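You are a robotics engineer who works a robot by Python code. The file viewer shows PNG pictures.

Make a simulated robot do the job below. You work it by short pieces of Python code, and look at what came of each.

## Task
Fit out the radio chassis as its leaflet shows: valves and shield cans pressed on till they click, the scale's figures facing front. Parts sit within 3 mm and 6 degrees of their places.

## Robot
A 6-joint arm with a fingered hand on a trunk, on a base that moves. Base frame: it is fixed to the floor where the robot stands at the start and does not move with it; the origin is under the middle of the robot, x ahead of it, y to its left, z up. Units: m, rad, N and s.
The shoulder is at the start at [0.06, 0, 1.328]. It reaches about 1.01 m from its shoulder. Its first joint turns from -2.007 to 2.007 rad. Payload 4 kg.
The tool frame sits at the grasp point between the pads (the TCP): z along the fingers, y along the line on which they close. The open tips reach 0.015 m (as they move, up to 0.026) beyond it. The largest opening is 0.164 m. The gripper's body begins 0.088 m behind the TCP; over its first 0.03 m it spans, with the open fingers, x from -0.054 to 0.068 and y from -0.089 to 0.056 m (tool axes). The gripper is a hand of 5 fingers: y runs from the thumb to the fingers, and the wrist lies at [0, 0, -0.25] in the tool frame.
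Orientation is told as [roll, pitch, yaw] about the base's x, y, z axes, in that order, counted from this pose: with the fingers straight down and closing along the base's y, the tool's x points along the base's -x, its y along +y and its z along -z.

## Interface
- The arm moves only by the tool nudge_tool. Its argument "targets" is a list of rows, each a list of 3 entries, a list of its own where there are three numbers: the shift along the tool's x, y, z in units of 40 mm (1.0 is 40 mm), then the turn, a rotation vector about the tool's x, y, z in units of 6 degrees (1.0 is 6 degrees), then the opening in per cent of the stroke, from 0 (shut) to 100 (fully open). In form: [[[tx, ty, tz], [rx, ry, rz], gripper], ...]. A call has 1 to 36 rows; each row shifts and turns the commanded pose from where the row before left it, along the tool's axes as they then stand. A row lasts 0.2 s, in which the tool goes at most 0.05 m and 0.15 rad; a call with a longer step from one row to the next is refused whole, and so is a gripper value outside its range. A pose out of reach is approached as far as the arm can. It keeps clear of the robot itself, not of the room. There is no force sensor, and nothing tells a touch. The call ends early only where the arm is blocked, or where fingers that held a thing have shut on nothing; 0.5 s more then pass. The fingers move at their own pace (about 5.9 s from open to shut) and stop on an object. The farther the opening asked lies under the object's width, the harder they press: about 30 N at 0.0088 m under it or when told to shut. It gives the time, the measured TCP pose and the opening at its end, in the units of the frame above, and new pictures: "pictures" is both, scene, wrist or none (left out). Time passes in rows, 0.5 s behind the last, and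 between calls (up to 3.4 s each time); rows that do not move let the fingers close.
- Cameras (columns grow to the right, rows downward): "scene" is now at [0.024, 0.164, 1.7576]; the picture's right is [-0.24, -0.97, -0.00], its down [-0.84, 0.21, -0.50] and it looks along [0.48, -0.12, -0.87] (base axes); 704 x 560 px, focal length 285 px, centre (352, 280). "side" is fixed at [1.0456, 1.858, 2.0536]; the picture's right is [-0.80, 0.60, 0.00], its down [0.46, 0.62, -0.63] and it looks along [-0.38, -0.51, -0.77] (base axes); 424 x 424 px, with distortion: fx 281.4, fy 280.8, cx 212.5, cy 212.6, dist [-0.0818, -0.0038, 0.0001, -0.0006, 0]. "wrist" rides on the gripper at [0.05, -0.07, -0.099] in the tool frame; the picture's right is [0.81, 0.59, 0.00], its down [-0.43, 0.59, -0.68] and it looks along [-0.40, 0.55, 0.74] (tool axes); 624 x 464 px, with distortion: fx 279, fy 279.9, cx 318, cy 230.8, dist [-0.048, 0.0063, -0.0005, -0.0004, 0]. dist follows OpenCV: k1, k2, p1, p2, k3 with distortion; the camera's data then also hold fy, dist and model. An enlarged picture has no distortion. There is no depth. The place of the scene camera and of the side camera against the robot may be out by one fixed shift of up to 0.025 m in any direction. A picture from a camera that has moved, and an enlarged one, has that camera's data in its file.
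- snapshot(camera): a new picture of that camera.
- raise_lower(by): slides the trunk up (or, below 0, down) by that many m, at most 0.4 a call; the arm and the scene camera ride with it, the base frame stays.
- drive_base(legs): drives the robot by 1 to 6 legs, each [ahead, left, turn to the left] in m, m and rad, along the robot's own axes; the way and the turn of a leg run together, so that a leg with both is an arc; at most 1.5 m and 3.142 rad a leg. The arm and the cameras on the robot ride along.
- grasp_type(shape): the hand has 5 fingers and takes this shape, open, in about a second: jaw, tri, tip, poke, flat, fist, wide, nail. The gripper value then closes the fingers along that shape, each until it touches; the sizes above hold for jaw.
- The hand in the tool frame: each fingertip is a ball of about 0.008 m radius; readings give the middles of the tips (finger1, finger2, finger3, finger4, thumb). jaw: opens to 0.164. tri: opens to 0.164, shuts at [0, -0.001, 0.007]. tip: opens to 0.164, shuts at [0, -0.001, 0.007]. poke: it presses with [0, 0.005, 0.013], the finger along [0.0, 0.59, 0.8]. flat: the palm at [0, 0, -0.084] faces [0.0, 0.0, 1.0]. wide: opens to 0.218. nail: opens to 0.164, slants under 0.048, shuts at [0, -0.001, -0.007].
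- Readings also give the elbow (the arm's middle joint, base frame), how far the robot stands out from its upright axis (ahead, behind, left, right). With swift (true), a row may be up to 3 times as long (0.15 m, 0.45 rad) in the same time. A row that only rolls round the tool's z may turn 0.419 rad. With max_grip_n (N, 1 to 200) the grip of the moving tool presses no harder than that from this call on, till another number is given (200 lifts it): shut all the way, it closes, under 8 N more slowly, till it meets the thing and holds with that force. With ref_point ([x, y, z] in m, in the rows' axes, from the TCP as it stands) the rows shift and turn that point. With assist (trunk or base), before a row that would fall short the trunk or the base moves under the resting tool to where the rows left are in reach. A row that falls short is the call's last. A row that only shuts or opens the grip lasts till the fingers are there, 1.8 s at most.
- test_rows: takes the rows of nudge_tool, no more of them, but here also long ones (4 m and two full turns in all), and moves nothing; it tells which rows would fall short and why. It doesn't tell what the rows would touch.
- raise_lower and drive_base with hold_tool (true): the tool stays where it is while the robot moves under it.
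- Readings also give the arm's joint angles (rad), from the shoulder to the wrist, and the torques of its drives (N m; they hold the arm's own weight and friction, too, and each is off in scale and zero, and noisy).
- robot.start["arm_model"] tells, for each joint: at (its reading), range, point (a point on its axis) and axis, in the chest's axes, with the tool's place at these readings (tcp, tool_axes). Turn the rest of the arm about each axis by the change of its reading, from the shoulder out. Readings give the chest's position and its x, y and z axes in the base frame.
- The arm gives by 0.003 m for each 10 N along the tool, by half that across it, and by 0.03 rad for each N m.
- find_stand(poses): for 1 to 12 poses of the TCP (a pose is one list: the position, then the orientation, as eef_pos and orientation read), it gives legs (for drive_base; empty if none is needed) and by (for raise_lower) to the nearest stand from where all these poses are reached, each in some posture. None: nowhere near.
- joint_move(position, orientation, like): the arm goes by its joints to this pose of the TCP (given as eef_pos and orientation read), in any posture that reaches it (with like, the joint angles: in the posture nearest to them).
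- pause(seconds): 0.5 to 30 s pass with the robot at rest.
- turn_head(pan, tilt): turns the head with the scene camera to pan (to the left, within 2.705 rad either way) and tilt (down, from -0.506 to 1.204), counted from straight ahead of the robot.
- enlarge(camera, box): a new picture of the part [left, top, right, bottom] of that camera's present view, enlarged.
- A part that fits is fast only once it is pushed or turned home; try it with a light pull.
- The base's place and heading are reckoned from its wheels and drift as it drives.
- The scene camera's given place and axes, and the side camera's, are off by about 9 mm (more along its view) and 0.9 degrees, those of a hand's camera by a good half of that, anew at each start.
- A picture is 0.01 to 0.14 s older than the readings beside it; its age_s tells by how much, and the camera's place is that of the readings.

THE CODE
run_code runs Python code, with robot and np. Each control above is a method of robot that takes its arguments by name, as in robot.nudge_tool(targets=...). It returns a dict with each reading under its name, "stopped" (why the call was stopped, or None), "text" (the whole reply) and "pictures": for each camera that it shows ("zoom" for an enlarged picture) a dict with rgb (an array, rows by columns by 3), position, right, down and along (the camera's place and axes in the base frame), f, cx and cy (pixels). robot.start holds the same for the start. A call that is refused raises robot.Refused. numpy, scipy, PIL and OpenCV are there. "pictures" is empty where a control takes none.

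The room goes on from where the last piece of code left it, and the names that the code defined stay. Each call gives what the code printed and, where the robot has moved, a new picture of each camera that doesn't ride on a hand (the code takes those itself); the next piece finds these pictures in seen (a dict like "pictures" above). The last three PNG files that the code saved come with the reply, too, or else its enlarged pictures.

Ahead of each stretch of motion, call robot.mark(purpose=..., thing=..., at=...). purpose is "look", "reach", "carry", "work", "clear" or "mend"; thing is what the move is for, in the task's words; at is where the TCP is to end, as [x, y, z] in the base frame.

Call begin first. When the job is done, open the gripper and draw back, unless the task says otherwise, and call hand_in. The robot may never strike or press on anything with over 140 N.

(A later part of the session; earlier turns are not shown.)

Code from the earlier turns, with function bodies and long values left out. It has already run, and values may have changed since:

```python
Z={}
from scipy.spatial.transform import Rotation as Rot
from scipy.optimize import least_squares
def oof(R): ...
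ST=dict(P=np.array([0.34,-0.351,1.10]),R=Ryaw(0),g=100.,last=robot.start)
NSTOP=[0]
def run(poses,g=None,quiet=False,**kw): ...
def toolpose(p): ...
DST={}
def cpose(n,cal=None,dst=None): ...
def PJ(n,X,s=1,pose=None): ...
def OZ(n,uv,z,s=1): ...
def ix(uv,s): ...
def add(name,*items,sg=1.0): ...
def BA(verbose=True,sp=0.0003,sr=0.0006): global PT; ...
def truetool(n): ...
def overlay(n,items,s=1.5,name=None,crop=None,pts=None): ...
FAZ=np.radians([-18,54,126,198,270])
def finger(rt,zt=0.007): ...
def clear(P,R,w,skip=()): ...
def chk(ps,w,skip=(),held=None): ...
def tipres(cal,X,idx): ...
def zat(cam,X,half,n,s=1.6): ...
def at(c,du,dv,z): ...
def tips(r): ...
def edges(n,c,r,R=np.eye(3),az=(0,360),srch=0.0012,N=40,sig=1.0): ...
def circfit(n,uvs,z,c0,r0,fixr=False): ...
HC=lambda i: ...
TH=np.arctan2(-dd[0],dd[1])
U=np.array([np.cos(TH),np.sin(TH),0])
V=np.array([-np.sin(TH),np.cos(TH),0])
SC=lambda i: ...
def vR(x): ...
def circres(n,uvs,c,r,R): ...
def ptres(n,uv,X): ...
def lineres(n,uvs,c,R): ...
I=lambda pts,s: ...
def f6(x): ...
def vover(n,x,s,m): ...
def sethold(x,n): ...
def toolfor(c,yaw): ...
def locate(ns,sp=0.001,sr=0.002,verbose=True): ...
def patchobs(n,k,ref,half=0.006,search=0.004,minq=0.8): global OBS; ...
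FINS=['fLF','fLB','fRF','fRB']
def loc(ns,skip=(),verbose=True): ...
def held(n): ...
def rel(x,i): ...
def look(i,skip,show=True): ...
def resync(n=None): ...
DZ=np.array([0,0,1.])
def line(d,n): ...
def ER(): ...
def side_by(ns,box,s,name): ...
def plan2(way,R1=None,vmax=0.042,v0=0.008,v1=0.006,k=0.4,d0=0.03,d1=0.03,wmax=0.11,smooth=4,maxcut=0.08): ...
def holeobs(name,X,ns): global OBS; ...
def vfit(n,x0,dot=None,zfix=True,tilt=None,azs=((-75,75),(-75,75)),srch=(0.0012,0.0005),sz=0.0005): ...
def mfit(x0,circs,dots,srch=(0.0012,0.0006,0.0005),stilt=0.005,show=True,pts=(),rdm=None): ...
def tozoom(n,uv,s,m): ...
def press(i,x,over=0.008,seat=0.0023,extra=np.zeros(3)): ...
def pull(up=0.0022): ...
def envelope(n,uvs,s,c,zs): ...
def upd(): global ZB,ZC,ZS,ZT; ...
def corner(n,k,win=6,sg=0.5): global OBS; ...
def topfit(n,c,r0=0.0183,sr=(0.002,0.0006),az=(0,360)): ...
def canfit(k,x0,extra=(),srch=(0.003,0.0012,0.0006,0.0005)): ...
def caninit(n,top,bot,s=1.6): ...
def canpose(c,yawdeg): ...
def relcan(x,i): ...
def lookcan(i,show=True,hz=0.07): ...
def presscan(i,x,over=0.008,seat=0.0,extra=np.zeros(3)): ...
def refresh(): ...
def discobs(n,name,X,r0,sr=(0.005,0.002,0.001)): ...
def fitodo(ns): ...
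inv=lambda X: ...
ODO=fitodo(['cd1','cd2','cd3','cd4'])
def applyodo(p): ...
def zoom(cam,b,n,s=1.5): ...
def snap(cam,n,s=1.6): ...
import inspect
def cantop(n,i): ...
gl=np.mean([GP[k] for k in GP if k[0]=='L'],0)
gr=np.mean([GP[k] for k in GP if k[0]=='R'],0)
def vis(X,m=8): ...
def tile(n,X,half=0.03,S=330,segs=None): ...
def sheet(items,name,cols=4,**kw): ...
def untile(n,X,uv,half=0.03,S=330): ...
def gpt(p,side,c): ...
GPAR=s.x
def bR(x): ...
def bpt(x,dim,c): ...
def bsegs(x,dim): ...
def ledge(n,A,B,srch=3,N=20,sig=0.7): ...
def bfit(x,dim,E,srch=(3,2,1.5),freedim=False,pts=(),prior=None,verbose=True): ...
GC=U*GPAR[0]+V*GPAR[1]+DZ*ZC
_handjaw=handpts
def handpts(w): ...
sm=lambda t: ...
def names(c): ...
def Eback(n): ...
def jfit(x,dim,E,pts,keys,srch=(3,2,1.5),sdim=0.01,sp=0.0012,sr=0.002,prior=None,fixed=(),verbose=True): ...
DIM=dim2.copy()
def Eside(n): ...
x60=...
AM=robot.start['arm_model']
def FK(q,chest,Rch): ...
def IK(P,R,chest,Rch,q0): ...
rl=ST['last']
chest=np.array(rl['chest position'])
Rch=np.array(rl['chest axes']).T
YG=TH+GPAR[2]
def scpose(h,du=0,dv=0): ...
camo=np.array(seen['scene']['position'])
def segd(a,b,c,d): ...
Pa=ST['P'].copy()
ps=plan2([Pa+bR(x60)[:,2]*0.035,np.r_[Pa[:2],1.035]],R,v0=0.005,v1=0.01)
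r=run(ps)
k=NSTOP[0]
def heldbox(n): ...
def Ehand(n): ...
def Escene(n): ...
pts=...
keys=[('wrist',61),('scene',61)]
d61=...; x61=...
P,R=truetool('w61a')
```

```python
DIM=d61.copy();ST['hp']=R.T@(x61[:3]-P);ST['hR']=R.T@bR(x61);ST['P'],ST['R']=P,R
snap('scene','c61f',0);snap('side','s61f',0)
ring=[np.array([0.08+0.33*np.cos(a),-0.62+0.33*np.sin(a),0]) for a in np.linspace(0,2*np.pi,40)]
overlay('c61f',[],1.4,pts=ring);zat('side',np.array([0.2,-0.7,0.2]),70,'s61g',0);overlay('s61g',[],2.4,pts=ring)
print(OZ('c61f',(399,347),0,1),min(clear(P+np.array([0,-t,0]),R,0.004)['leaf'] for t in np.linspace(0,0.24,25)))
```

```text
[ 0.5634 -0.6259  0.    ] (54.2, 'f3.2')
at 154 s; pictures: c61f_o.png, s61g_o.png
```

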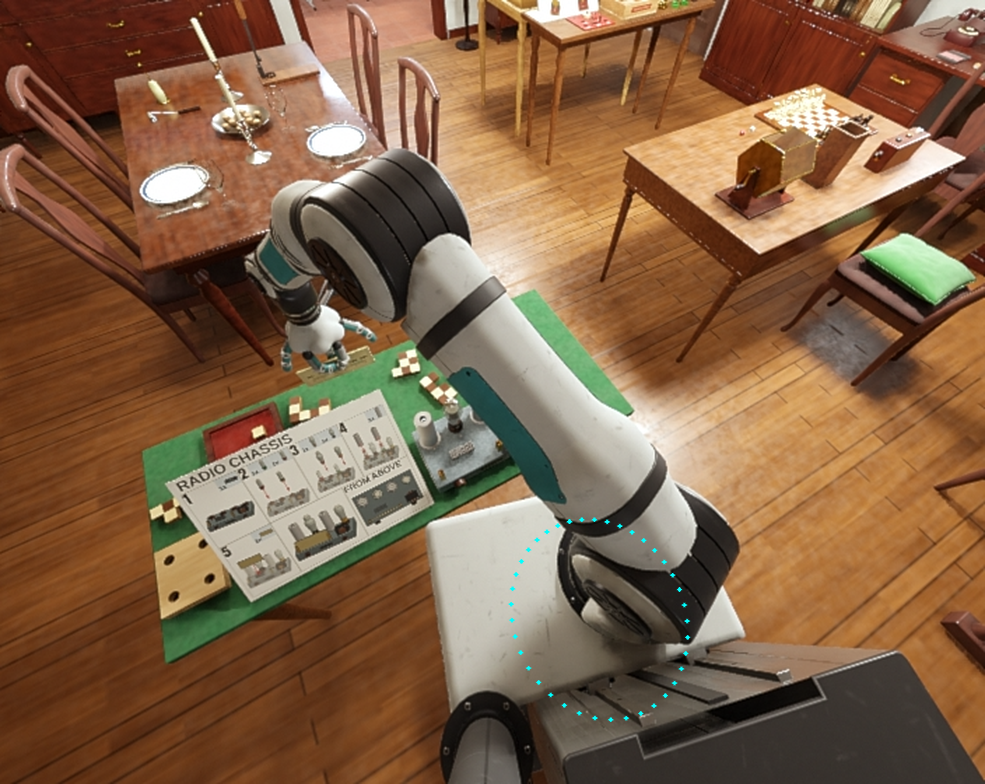

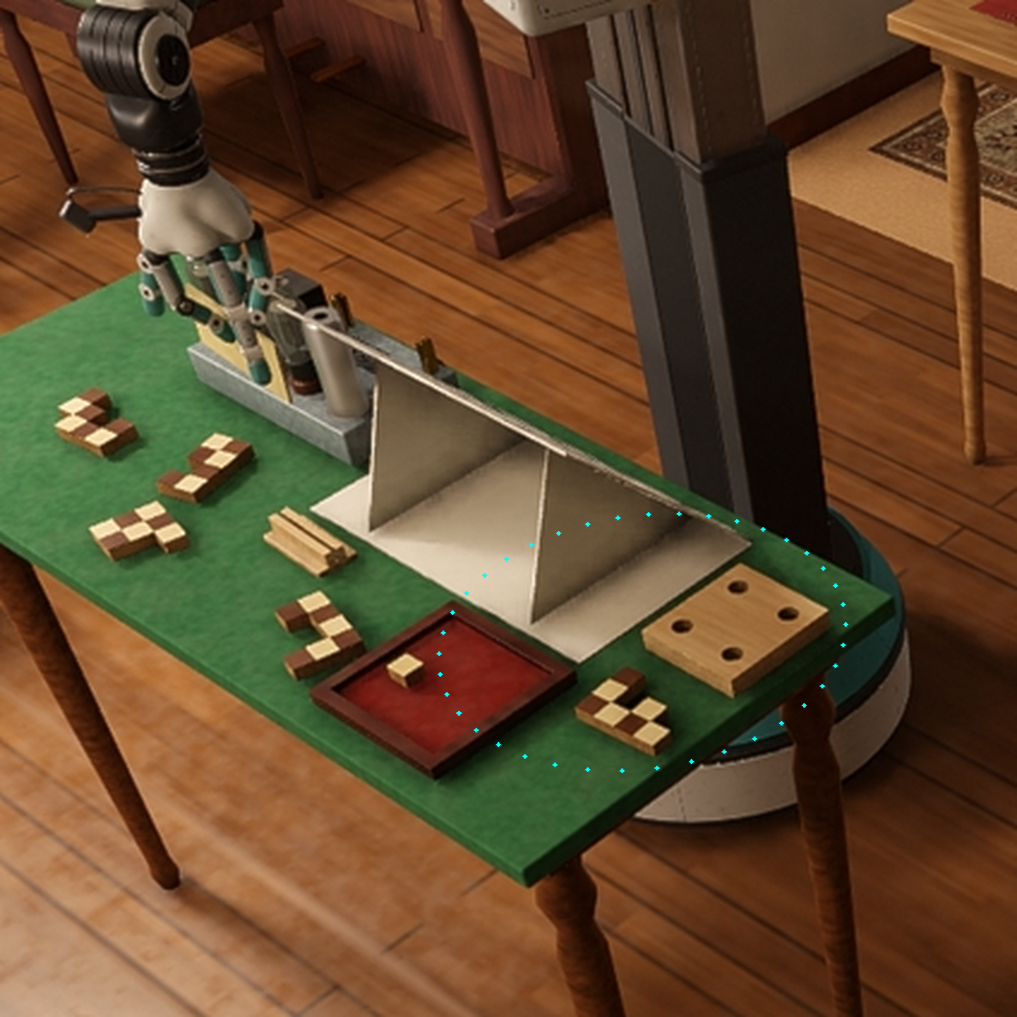

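```python
r=robot.drive_base(legs=[[0.002,-0.24,0]]);NSTOP[0]+=1;ST['last']=r;print(r['text'])
k=NSTOP[0];snap('wrist',f'w{k}',1.6);zat('scene',np.array([0.52,-0.25,0.86]),55,f'c{k}',1.5);zat('side',np.array([0.6,-0.25,0.95]),34,f's{k}',2.4)
P,R=toolpose(Z[f'w{k}']);print(P,np.degrees(oof(R)))
```

```text
time: 155.9
eef_pos: [0.6585, -0.2348, 1.0381]
orientation: [0.0, -0.007, 1.78]
grip_width: 0.0005
shape: tri
fingertips: [[0.0892, -0.0291, 0.0052], [0.0073, 0.0078, 0.008], [-0.0055, 0.0078, 0.0068], [-0.0899, -0.0288, 0.0052], [-0.001, -0.0071, 0.006]]
joint angles: [-0.621, 0.887, 0.0, 1.381, 0.005, 0.867, -2.733]
joint torques: [-0.37, -22.89, -0.11, -7.68, 0.04, 0.09, 0.04]
elbow: [0.3838, -0.4333, 1.5204]
trunk travel left (down, up): [-0.856, 0.134]
robot x, y, heading: [0.0805, -0.606, -0.004]
stands out: [0.684, 0.313, 0.477, 0.308]
chest position: [0.0828, -0.6048, 1.3271]
chest axes: [[1.0, 0.0008, -0.0017], [-0.0008, 1.0, -0.0024], [0.0017, 0.0024, 1.0]]
head pan, tilt: [-0.244, 1.049]
[ 0.6569 -0.2341  1.0386] [ -0.0784  -0.3195 102.1257]
at 156 s; pictures: scene, side, w62.png, c62.png, s62.png
```

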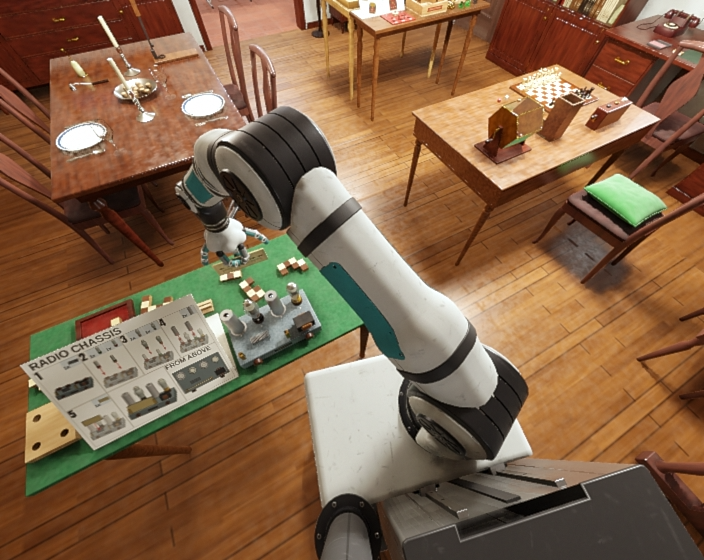

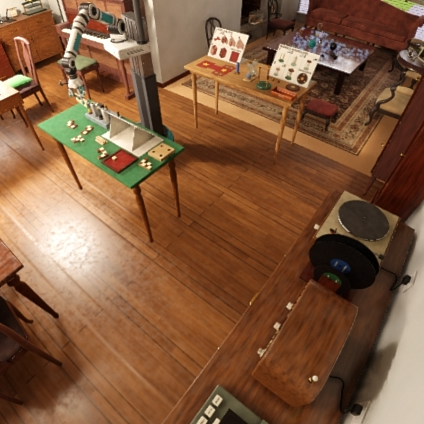

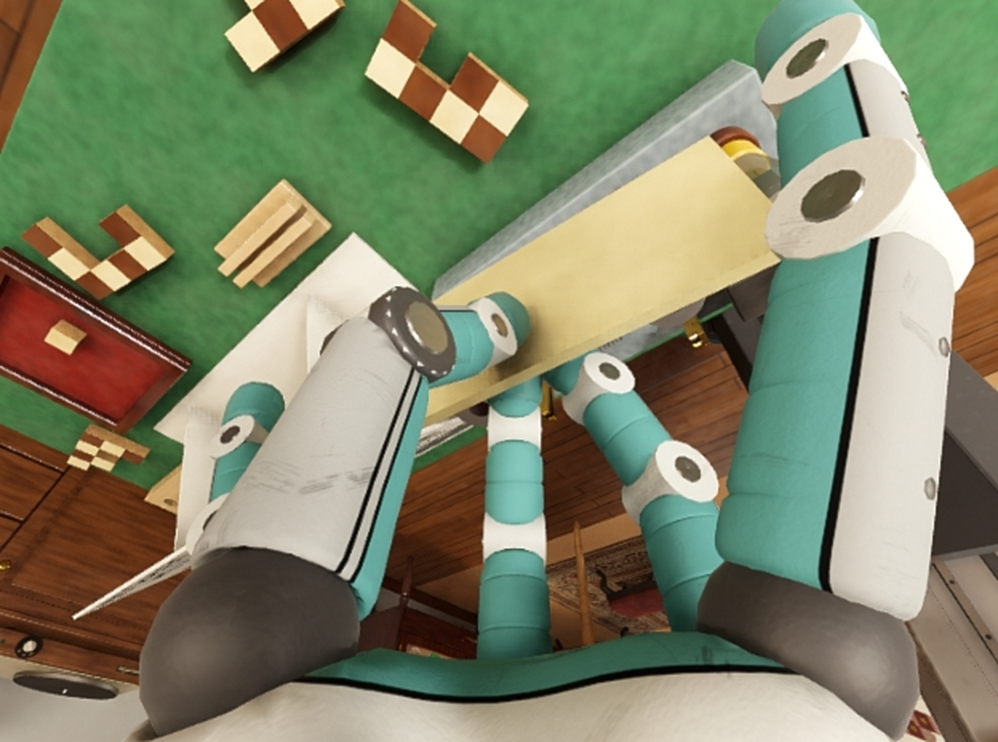

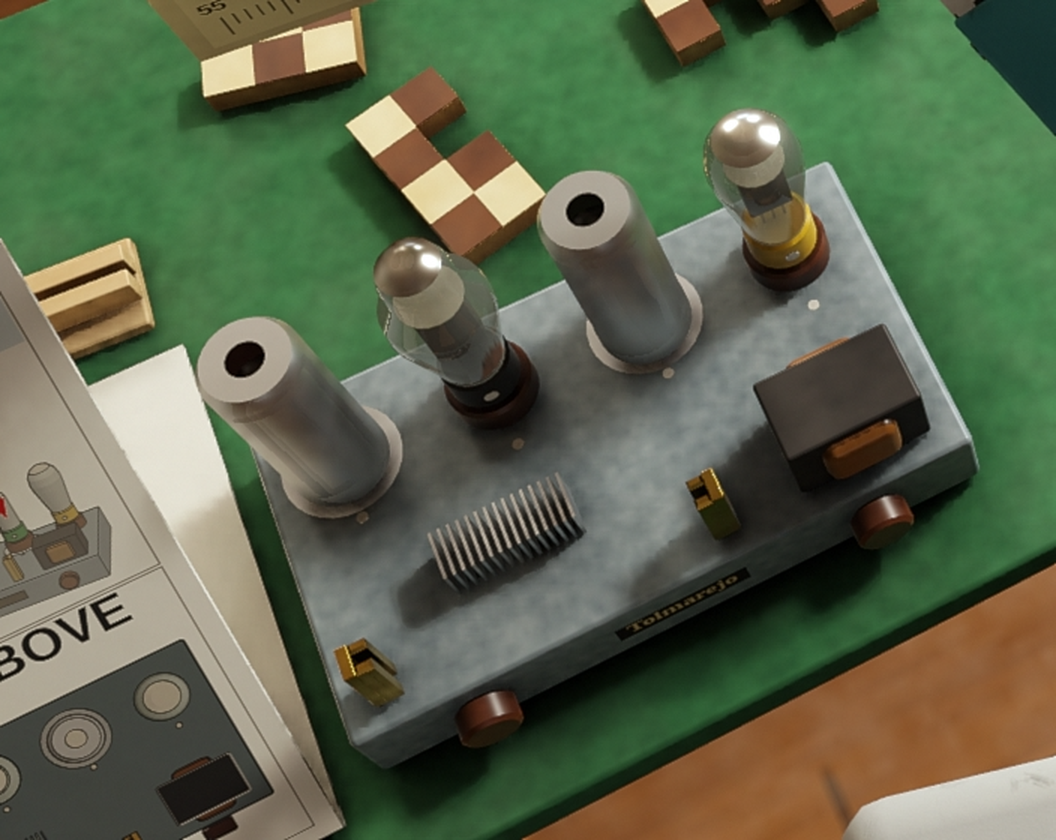

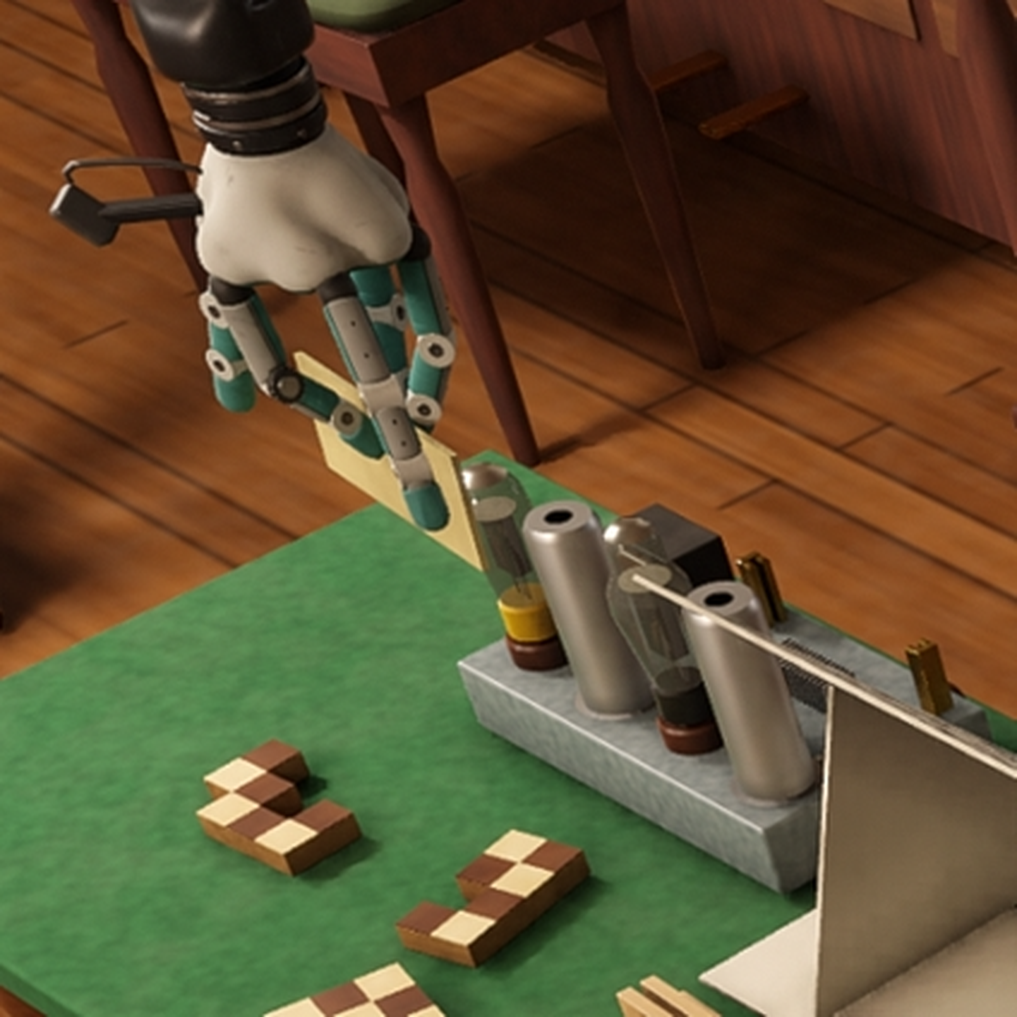

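```python
for sd,nm in[(1,'L'),(-1,'R')]:
    for c,cn in[((2,'o',1),'BOT'),((-2,'o',1),'FOT'),((-2,'o',0),'FOB'),((-2,'t',0),'FTB'),((2,'t',0),'BTB'),((2,'o',0),'BOB')]: PT['g'+nm+cn]=gpt(GPAR,sd,c)
ob=[(PT[k_],ix(uv,1.5)) for k_,uv in[('d0',(362,518)),('d1',(518,443)),('d2',(668,373)),('d3',(813,304)),('gLBOT',(335,650)),('gRBOT',(711,468))]]
o,Rc=cpose('c62')
def f(p):
    Q=Rot.from_euler('z',p[2]).as_matrix();return np.concatenate([PJ('c62',X,1,(Q@o+np.r_[p[:2],0],Q@Rc))-q for X,q in ob])
s=least_squares(f,np.zeros(3),x_scale=0.001);print(s.x,s.fun.round(1))
Q=Rot.from_euler('z',s.x[2]).as_matrix();t=np.r_[s.x[:2],0];ODO=(Q@ODO[0],Q@ODO[1]+t)
k=62;zoom('wrist',[150,20,510,290],f'w{k}a',0);DST[('wrist',k)]=np.zeros(6)
x62=heldbox('w62a');zat('scene',x62[:3],36,'c62',0);zat('side',x62[:3],20,'s62',0)
EE=lambda k:Ehand(f'w{k}a')+Escene(f'c{k}')+Eside(f's{k}')[1:]+[(f's{k}',(1,-0.95,-1),(1,0.1,-1)),(f's{k}',(-1,-0.95,1),(-1,-0.35,1))]
x62,_=jfit(x62,DIM,EE(62),[],[('wrist',62),('scene',62)],srch=(4,3,2,1.5),sdim=1e-6)
P,R=truetool('w62a');print(P,np.degrees(oof(R)),'inhand',R.T@(x62[:3]-P),ST['hp'],np.degrees(Rot.from_matrix(R.T@bR(x62)@ST['hR'].T).as_rotvec()))
sheet([(n_,x62[:3]) for n_ in['w62a','c62','s62']],'shS.png',cols=3,half=0.11,S=480,segs=bsegs(x62,DIM))
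```

```text
[ 0.0005 -0.0012 -0.0015] [ 0.2 -0.4 -0.1  0.5  0.1 -0.3  0.1 -0.  -0.2  0.4 -0.1 -0.2]
jfit [ 0.659  -0.2381  1.0165] [-0.65 -4.67 10.62] [  4.14 150.23  60.56] [-0.3 -1.8 -1.3  0.6 -0.  -0.4 -0.1 -0.1  0.1  0.5 -0.2 -0.1]
   [('w62a', 12, -0.05, 0.2), ('w62a', 12, -0.02, 0.26), ('w62a', 12, 0.05, 0.18), ('w62a', 12, 0.05, 0.09), ('c62', 12, -0.1, 0.1), ('c62', 12, 0.08, 0.1), ('c62', 10, 0.1, 0.23), ('c62', 11, 0.02, 0.13), ('s62', 12, 0.03, 0.13), ('s62', 2, -0.17, 0.42), ('s62', 3, -0.14, 0.21), ('s62', 10, 0.03, 0.12), ('s62', 12, 0.08, 0.1), ('s62', 12, -0.04, 0.14), ('s62', 12, 0.05, 0.09)] []
[ 0.6592 -0.237   1.0383] [ -0.1183  -0.3133 102.0543] inhand [0.0011 0.0005 0.0218] [0.0014 0.0006 0.0214] [ 1.8251 -1.3388  0.6414]
at 156 s; pictures: shS.png
```

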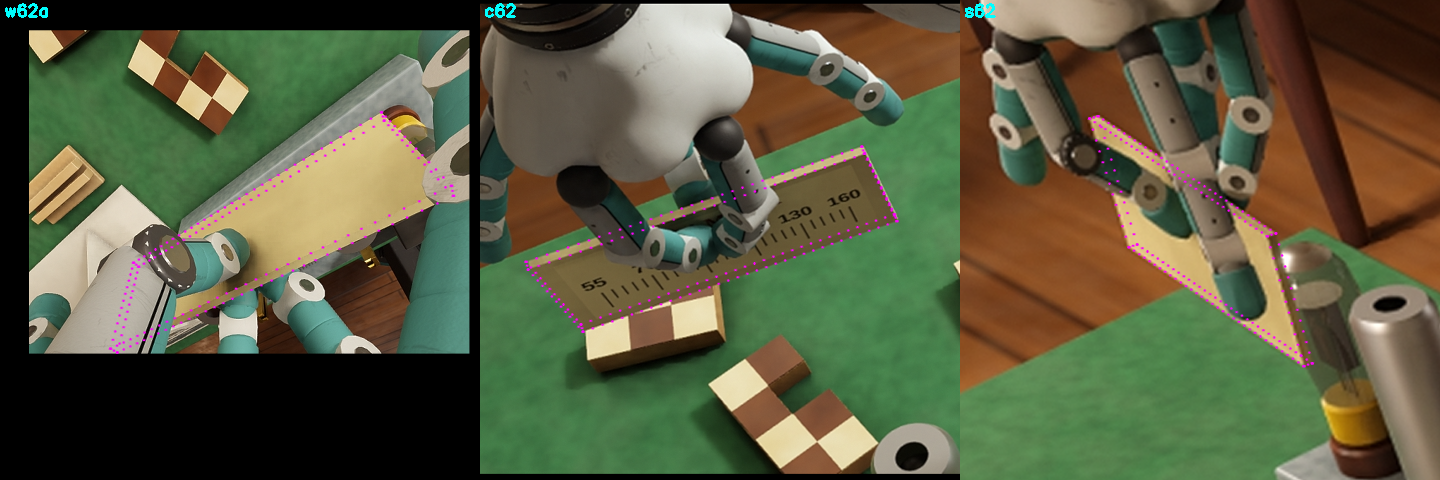

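```python
zoom('wrist',[150,20,510,290],'w62b',0)
print(np.abs(np.asarray(Z['w62b']['rgb']).astype(float)-np.asarray(Z['w62a']['rgb'])).mean())
xb,_=bfit(x62,DIM,Ehand('w62b'),srch=(2,1.5),prior=np.array([0.0003]*3+[0.02]*3))
ST['hp']=R.T@(x62[:3]-P);ST['hR']=R.T@bR(x62);ST['P'],ST['R']=P,R
SPARE=np.array([0.094,0.005])
def handpts(w):
    H,lab=_handjaw(w);keep=[i for i,l in enumerate(lab) if not l.startswith(('f1','f4'))];pts=[H[i] for i in keep];lab=[lab[i] for i in keep]
    b=finger(0.03)[0]
    for az,nm in[(FAZ[0],'f1'),(FAZ[3],'f4')]:
        for t in np.linspace(0,1,20):
            r_,z_=b*(1-t)+SPARE*t;pts.append([r_*np.cos(az),r_*np.sin(az),z_,0.012-0.004*t]);lab.append(nm+'s')
    if w<0.005:
        for a in np.linspace(-1,1,21):
            for c in(-1,0,1): pts.append([*(ST['hp']+ST['hR']@(np.array([0,a,c])*DIM/2)),0.002]);lab.append('scale')
    return np.array(pts),lab
rl=ST['last'];chest=np.array(rl['chest position']);Rch=np.array(rl['chest axes']).T
for h in(0.17,0.1,0.05,0):
    print(h,IK(*scpose(h),chest,Rch,[-0.6,0.8,0,2,0,0.3,-2.7])[0].round(2),clear(*scpose(h),0.002))
print(np.degrees(oof(scpose(0)[1])))
Pg,Rg=scpose(0.048)
ps=plan2([np.r_[Pg[:2]-V[:2]*0.012,1.04],Pg],Rg,v0=0.006,v1=0.004,k=0.3,vmax=0.03,maxcut=0.09)
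chk(ps,0.002)
```

```text
0.9195825402157279
bfit [ 0.659  -0.238   1.0165] [-0.65 -4.67 10.59] [  4.14 150.23  60.56] [(19, -0.01, 0.25), (19, 0.01, 0.1), (20, 0.02, 0.2), (20, 0.0, 0.07)]
0.17 [-0.82  0.58  0.    1.95  0.09  0.68 -2.68] {'leaf': (127.2, 'scale')}
0.1 [-0.82  0.74 -0.    1.92  0.11  0.55 -2.71] {'leaf': (81.1, 'f4s')}
0.05 [-0.82  0.86 -0.    1.87  0.13  0.47 -2.72] {'leaf': (48.6, 'f4s')}
0 [-0.82  0.98  0.    1.81  0.14  0.41 -2.74] {'leaf': (22.1, 'f4s')}
[  4.536   -1.0829 106.5142]
rows 17 {'leaf': (47.4, 'f4s', [0.456, -0.247, 0.922])}
every row is in reach
at 156 s; pictures: scene, side, 584_zoom.png
```

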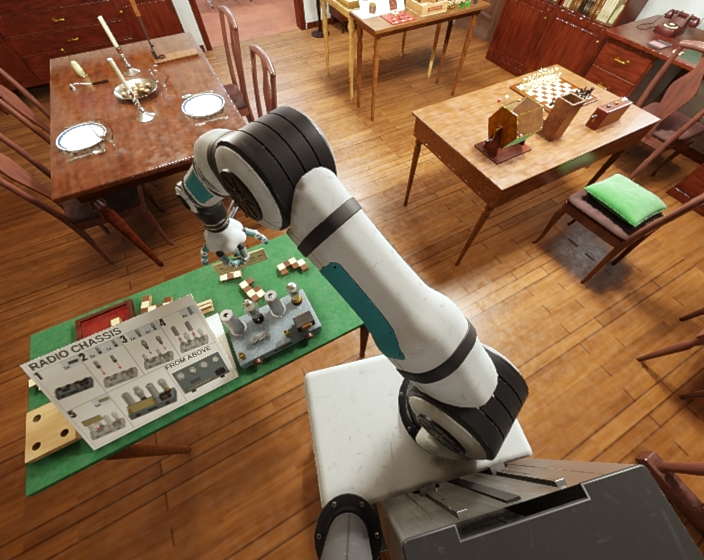

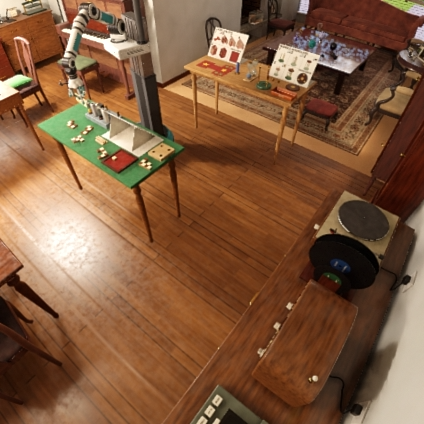

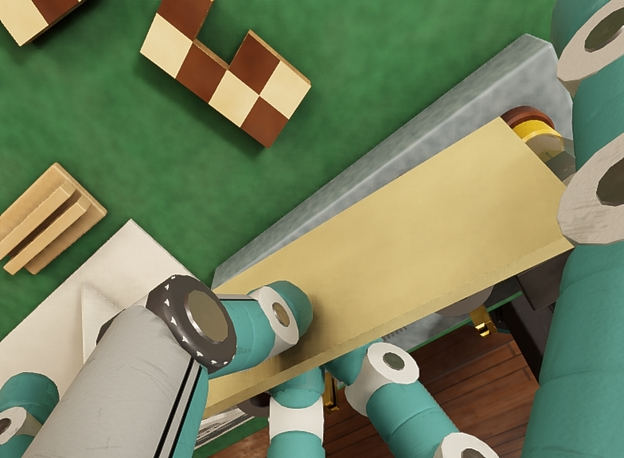

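```python
Pg,Rg=scpose(0.049)
ps=plan2([np.r_[Pg[:2]-V[:2]*0.012,1.04],Pg],Rg,v0=0.006,v1=0.004,k=0.3,vmax=0.03,maxcut=0.09)
r=run(ps);print(r['fingertips'])
def shots():
    k=NSTOP[0]
    zoom('wrist',[150,0,510,270],f'w{k}a',0);zat('wrist',gr,55,f'w{k}g',0);zat('scene',GC+DZ*0.06,36,f'c{k}',0);zat('side',GC+DZ*0.06,20,f's{k}',0)
    zat('scene',gl,18,f'c{k}l',0);zat('scene',gr,18,f'c{k}r',0)
    DST[('wrist',k)]=np.zeros(6);DST[('scene',k)]=np.zeros(6);return k
k=shots()
GN=[n_ for n_ in PT if n_[:2] in('gL','gR') and len(n_)==5]
for n_,s_ in[(f'w{k}a',1.6),(f'c{k}',1.5),(f's{k}',2.4)]: overlay(n_,[],s_,pts=[PT[q] for q in GN+FINS+['d0','d1','d2','d3']])
```

```text
t 159.8 stopped None pos [0.4538, -0.2439, 0.924] cmd [ 0.4559 -0.2468  0.9234] ori(deg) [  4.47  -1.09 106.51] cmd [  4.54  -1.08 106.51] w 0.0007
  tq [-0.53, -20.36, 0.12, -4.01, 0.07, -0.1, -0.05] q [-0.827, 0.857, 0.0, 1.869, 0.127, 0.473, -2.717] chest [0.0821, -0.6041, 1.3278]
[[0.0892, -0.0291, 0.0052], [0.0073, 0.0078, 0.008], [-0.0055, 0.0078, 0.0068], [-0.0899, -0.0288, 0.0052], [-0.0003, -0.0057, 0.0062]]
at 160 s; pictures: scene, side, w63a_o.png, c63_o.png, s63_o.png
```

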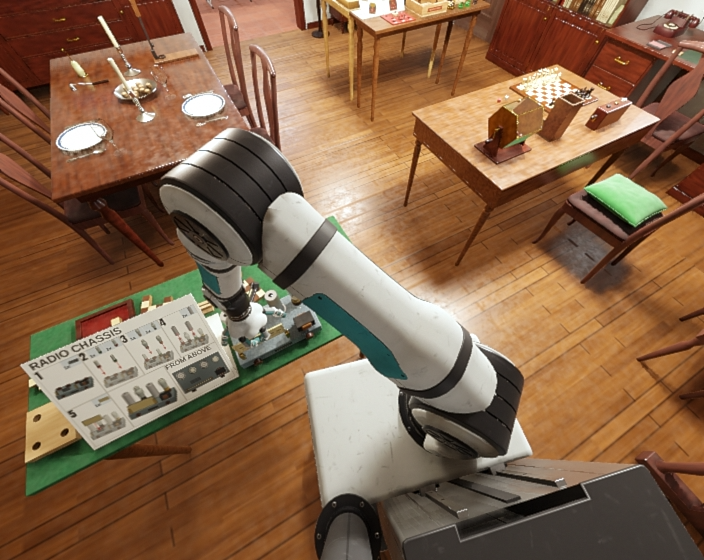

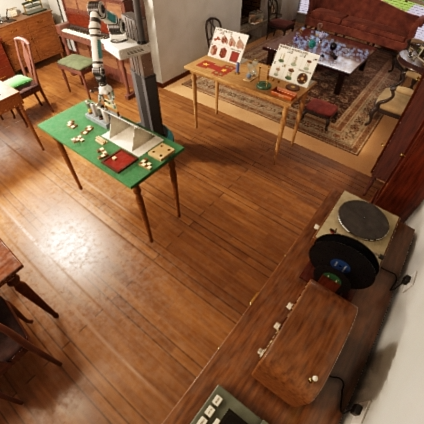

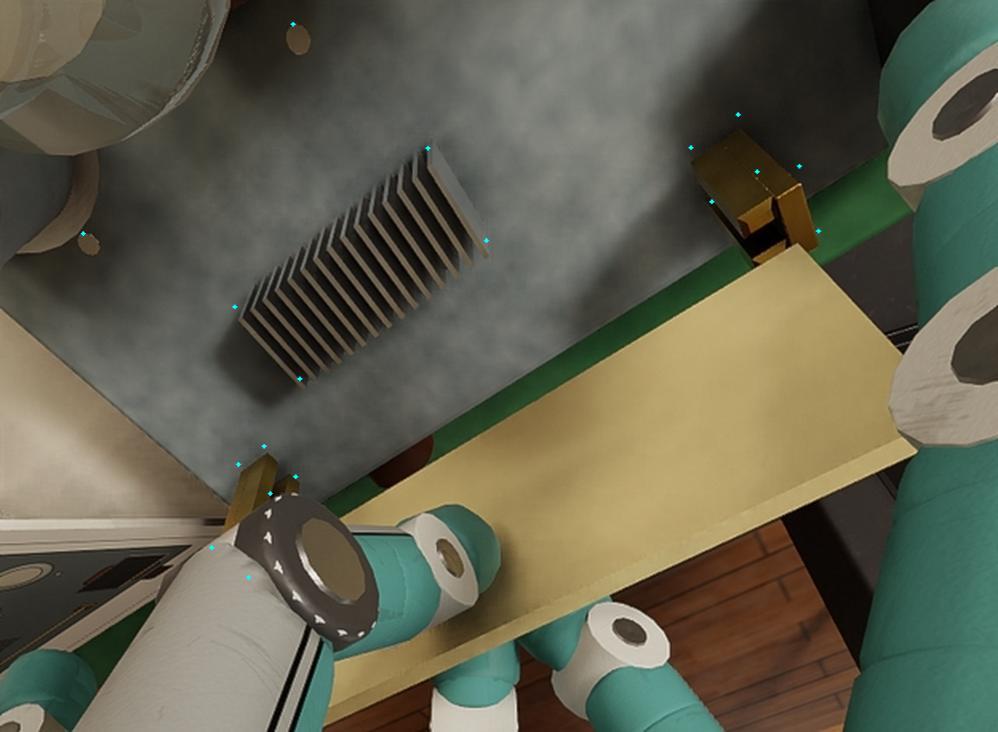

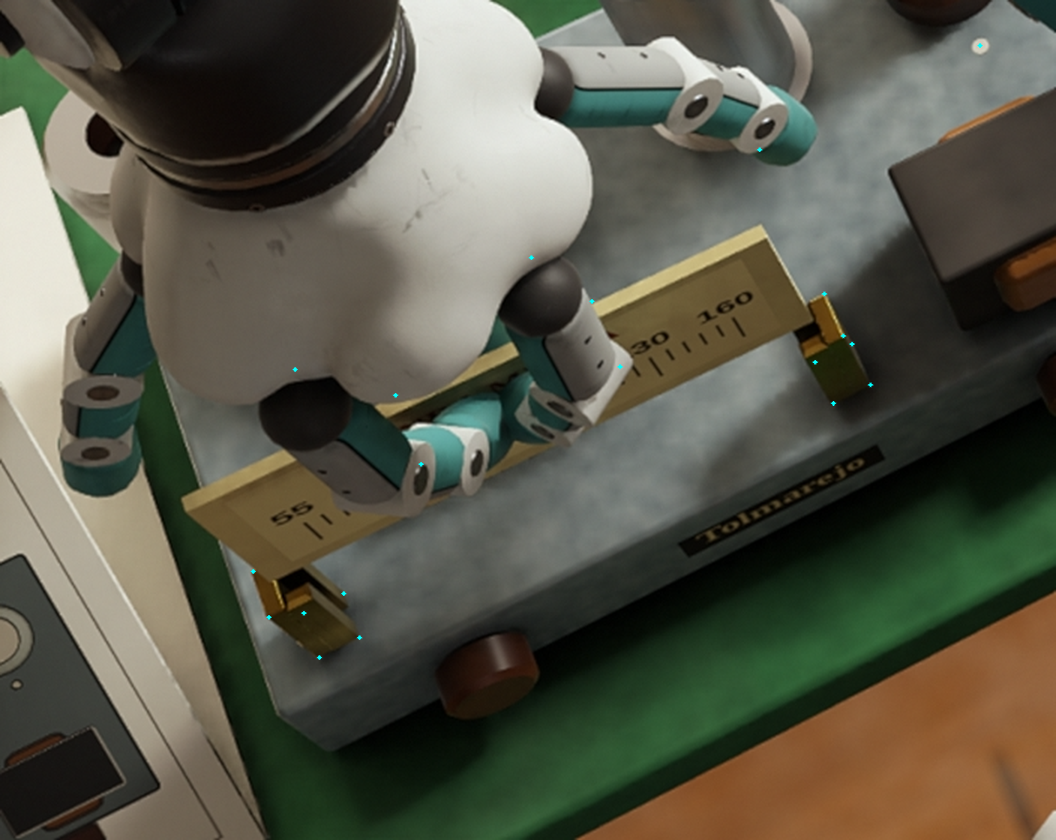

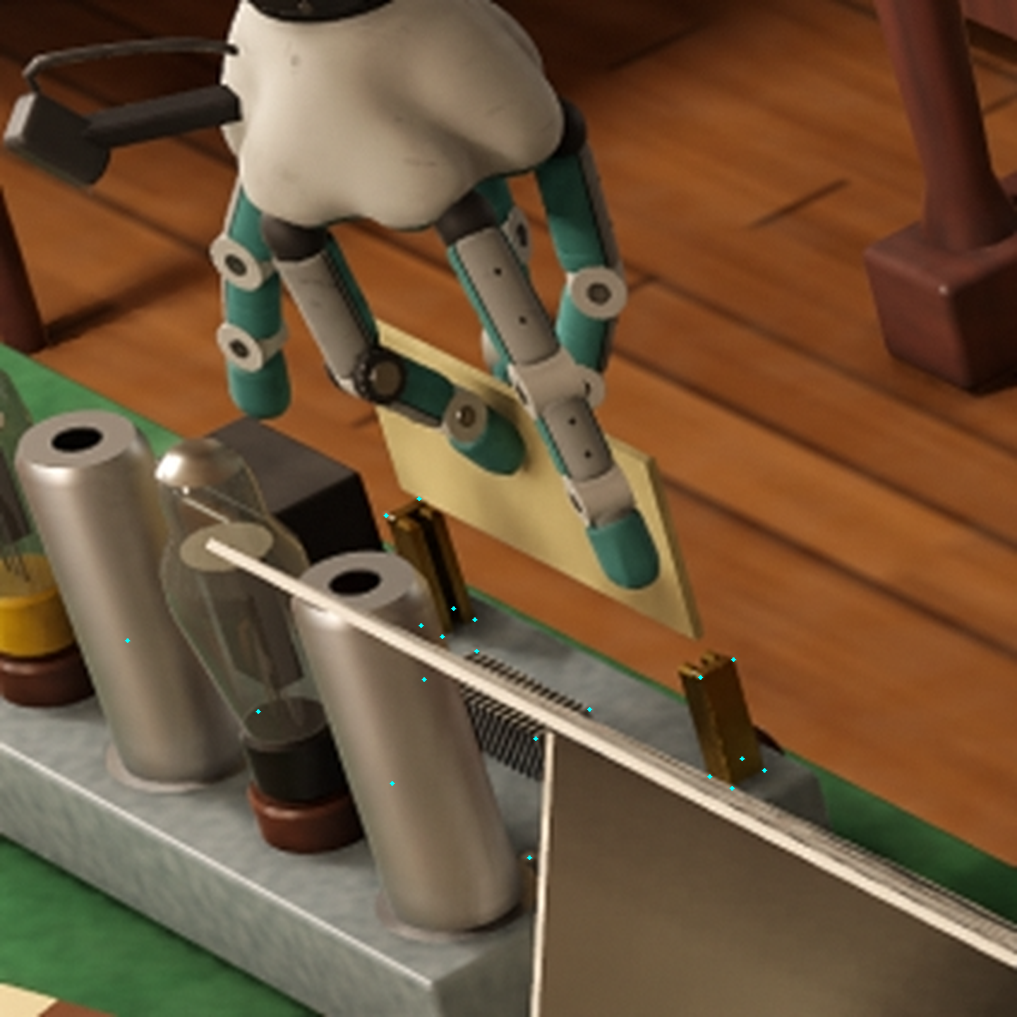

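```python
for nm,uv in[('d1',(298,40)),('d0',(88,244)),('fRB',(432,163)),('fRF',(488,256)),('fLB',(239,318)),('fLF',(303,387)),('gRBOT',(801,183)),('gRFOT',(819,246)),('gRBOB',(740,130)),('gRBTB',(693,163)),('gLBTB',(269,454)),('gLBOB',(243,472))]:
    add(nm,('w63a',uv,1.6),sg=1.0)
locate(['w63a'],sp=0.002)
def gw(u,v,z):
    u0,v0,dth=GPAR[:3];return U*(u0+u-dth*v)+V*(v0+v+dth*u)+DZ*(ZC+z)
SW,OW,VO,VT,HT,VI=GPAR[3],GPAR[4],GPAR[5],GPAR[6],GPAR[8]-ZC,0.0756
def gsegs():
    out=[]
    for sd in(1,-1):
        ring=[(-OW,VO),(OW,VO),(OW,VT),(SW,VT),(SW,VI),(-SW,VI),(-SW,VT),(-OW,VT)]
        for i,(u,v) in enumerate(ring):
            u2,v2=ring[(i+1)%8];out+=[(gw(u,sd*v,0),gw(u2,sd*v2,0))]
            if v!=VI: out+=[(gw(u,sd*v,0),gw(u,sd*v,HT))]
        ring=[(-OW,VO),(OW,VO),(OW,VI),(-OW,VI)]
        for i,(u,v) in enumerate(ring):
            u2,v2=ring[(i+1)%4];out+=[(gw(u,sd*v,HT),gw(u2,sd*v2,HT))]
    return out
pts=[('w63a',(1,-1,-1),ix((798,242),1.6)),('s63',(1,1,-1),ix((695,639),2.4)),('s63',(1,-1,-1),ix((401,484),2.4)),('s63',(-1,1,1),ix((655,457),2.4)),('c63',(1,1,1),ix((182,497),1.5)),('c63',(-1,1,-1),ix((273,582),1.5)),('c63',(1,-1,1),ix((762,225),1.5)),('c63',(-1,-1,-1),ix((814,320),1.5))]
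x63,_=jfit(heldbox('w63a'),DIM,[],pts,[],srch=(0,),sdim=1e-6)
def relsc(x):
    print('  rel: ',{nm:(Rot.from_euler('z',-YG).apply(bpt(x,DIM,c)-GC)*1000).round(2).tolist() for nm,c in[('botL',(0,1,-1)),('botR',(0,-1,-1)),('bot',(0,0,-1)),('top',(0,0,1))]},np.degrees(x[3:]-[0,0,YG]).round(2))
relsc(x63)
sheet([('w63g',gr-DZ*0.008),('w63a',gl-DZ*0.025),('c63l',gl-DZ*0.008),('c63r',gr-DZ*0.008),('s63',gl-DZ*0.008),('s63',gr-DZ*0.008)],'shS.png',cols=3,half=0.025,S=480,segs=bsegs(x63,DIM)+gsegs())
sheet([('w63g',gr-DZ*0.008),('w63a',gl-DZ*0.025),('c63l',gl-DZ*0.008),('c63r',gr-DZ*0.008),('s63',gl-DZ*0.008),('s63',gr-DZ*0.008)],'shS2.png',cols=3,half=0.025,S=480)
```

```text
('wrist', 63) 12 [-0.0007 -0.0023 -0.0012  0.0003  0.0001 -0.0017] res 0.47 1.44
jfit [ 0.4533 -0.2485  0.9017] [ 0.21 -0.31 14.87] [  4.14 150.23  60.56] []
   [] [[0.5, -0.0], [-0.3, -0.1], [-0.0, 1.8], [0.1, 0.3], [-0.3, 0.6], [-1.8, -0.0], [0.2, -0.6], [0.3, 0.2]]
  rel:  {'botL': [-0.19, 74.97, 49.29], 'botR': [-0.89, -75.26, 48.75], 'bot': [-0.54, -0.15, 49.02], 'top': [-0.87, -0.36, 109.57]} [ 0.21 -0.31 -0.27]
at 160 s; pictures: shS.png, shS2.png
```

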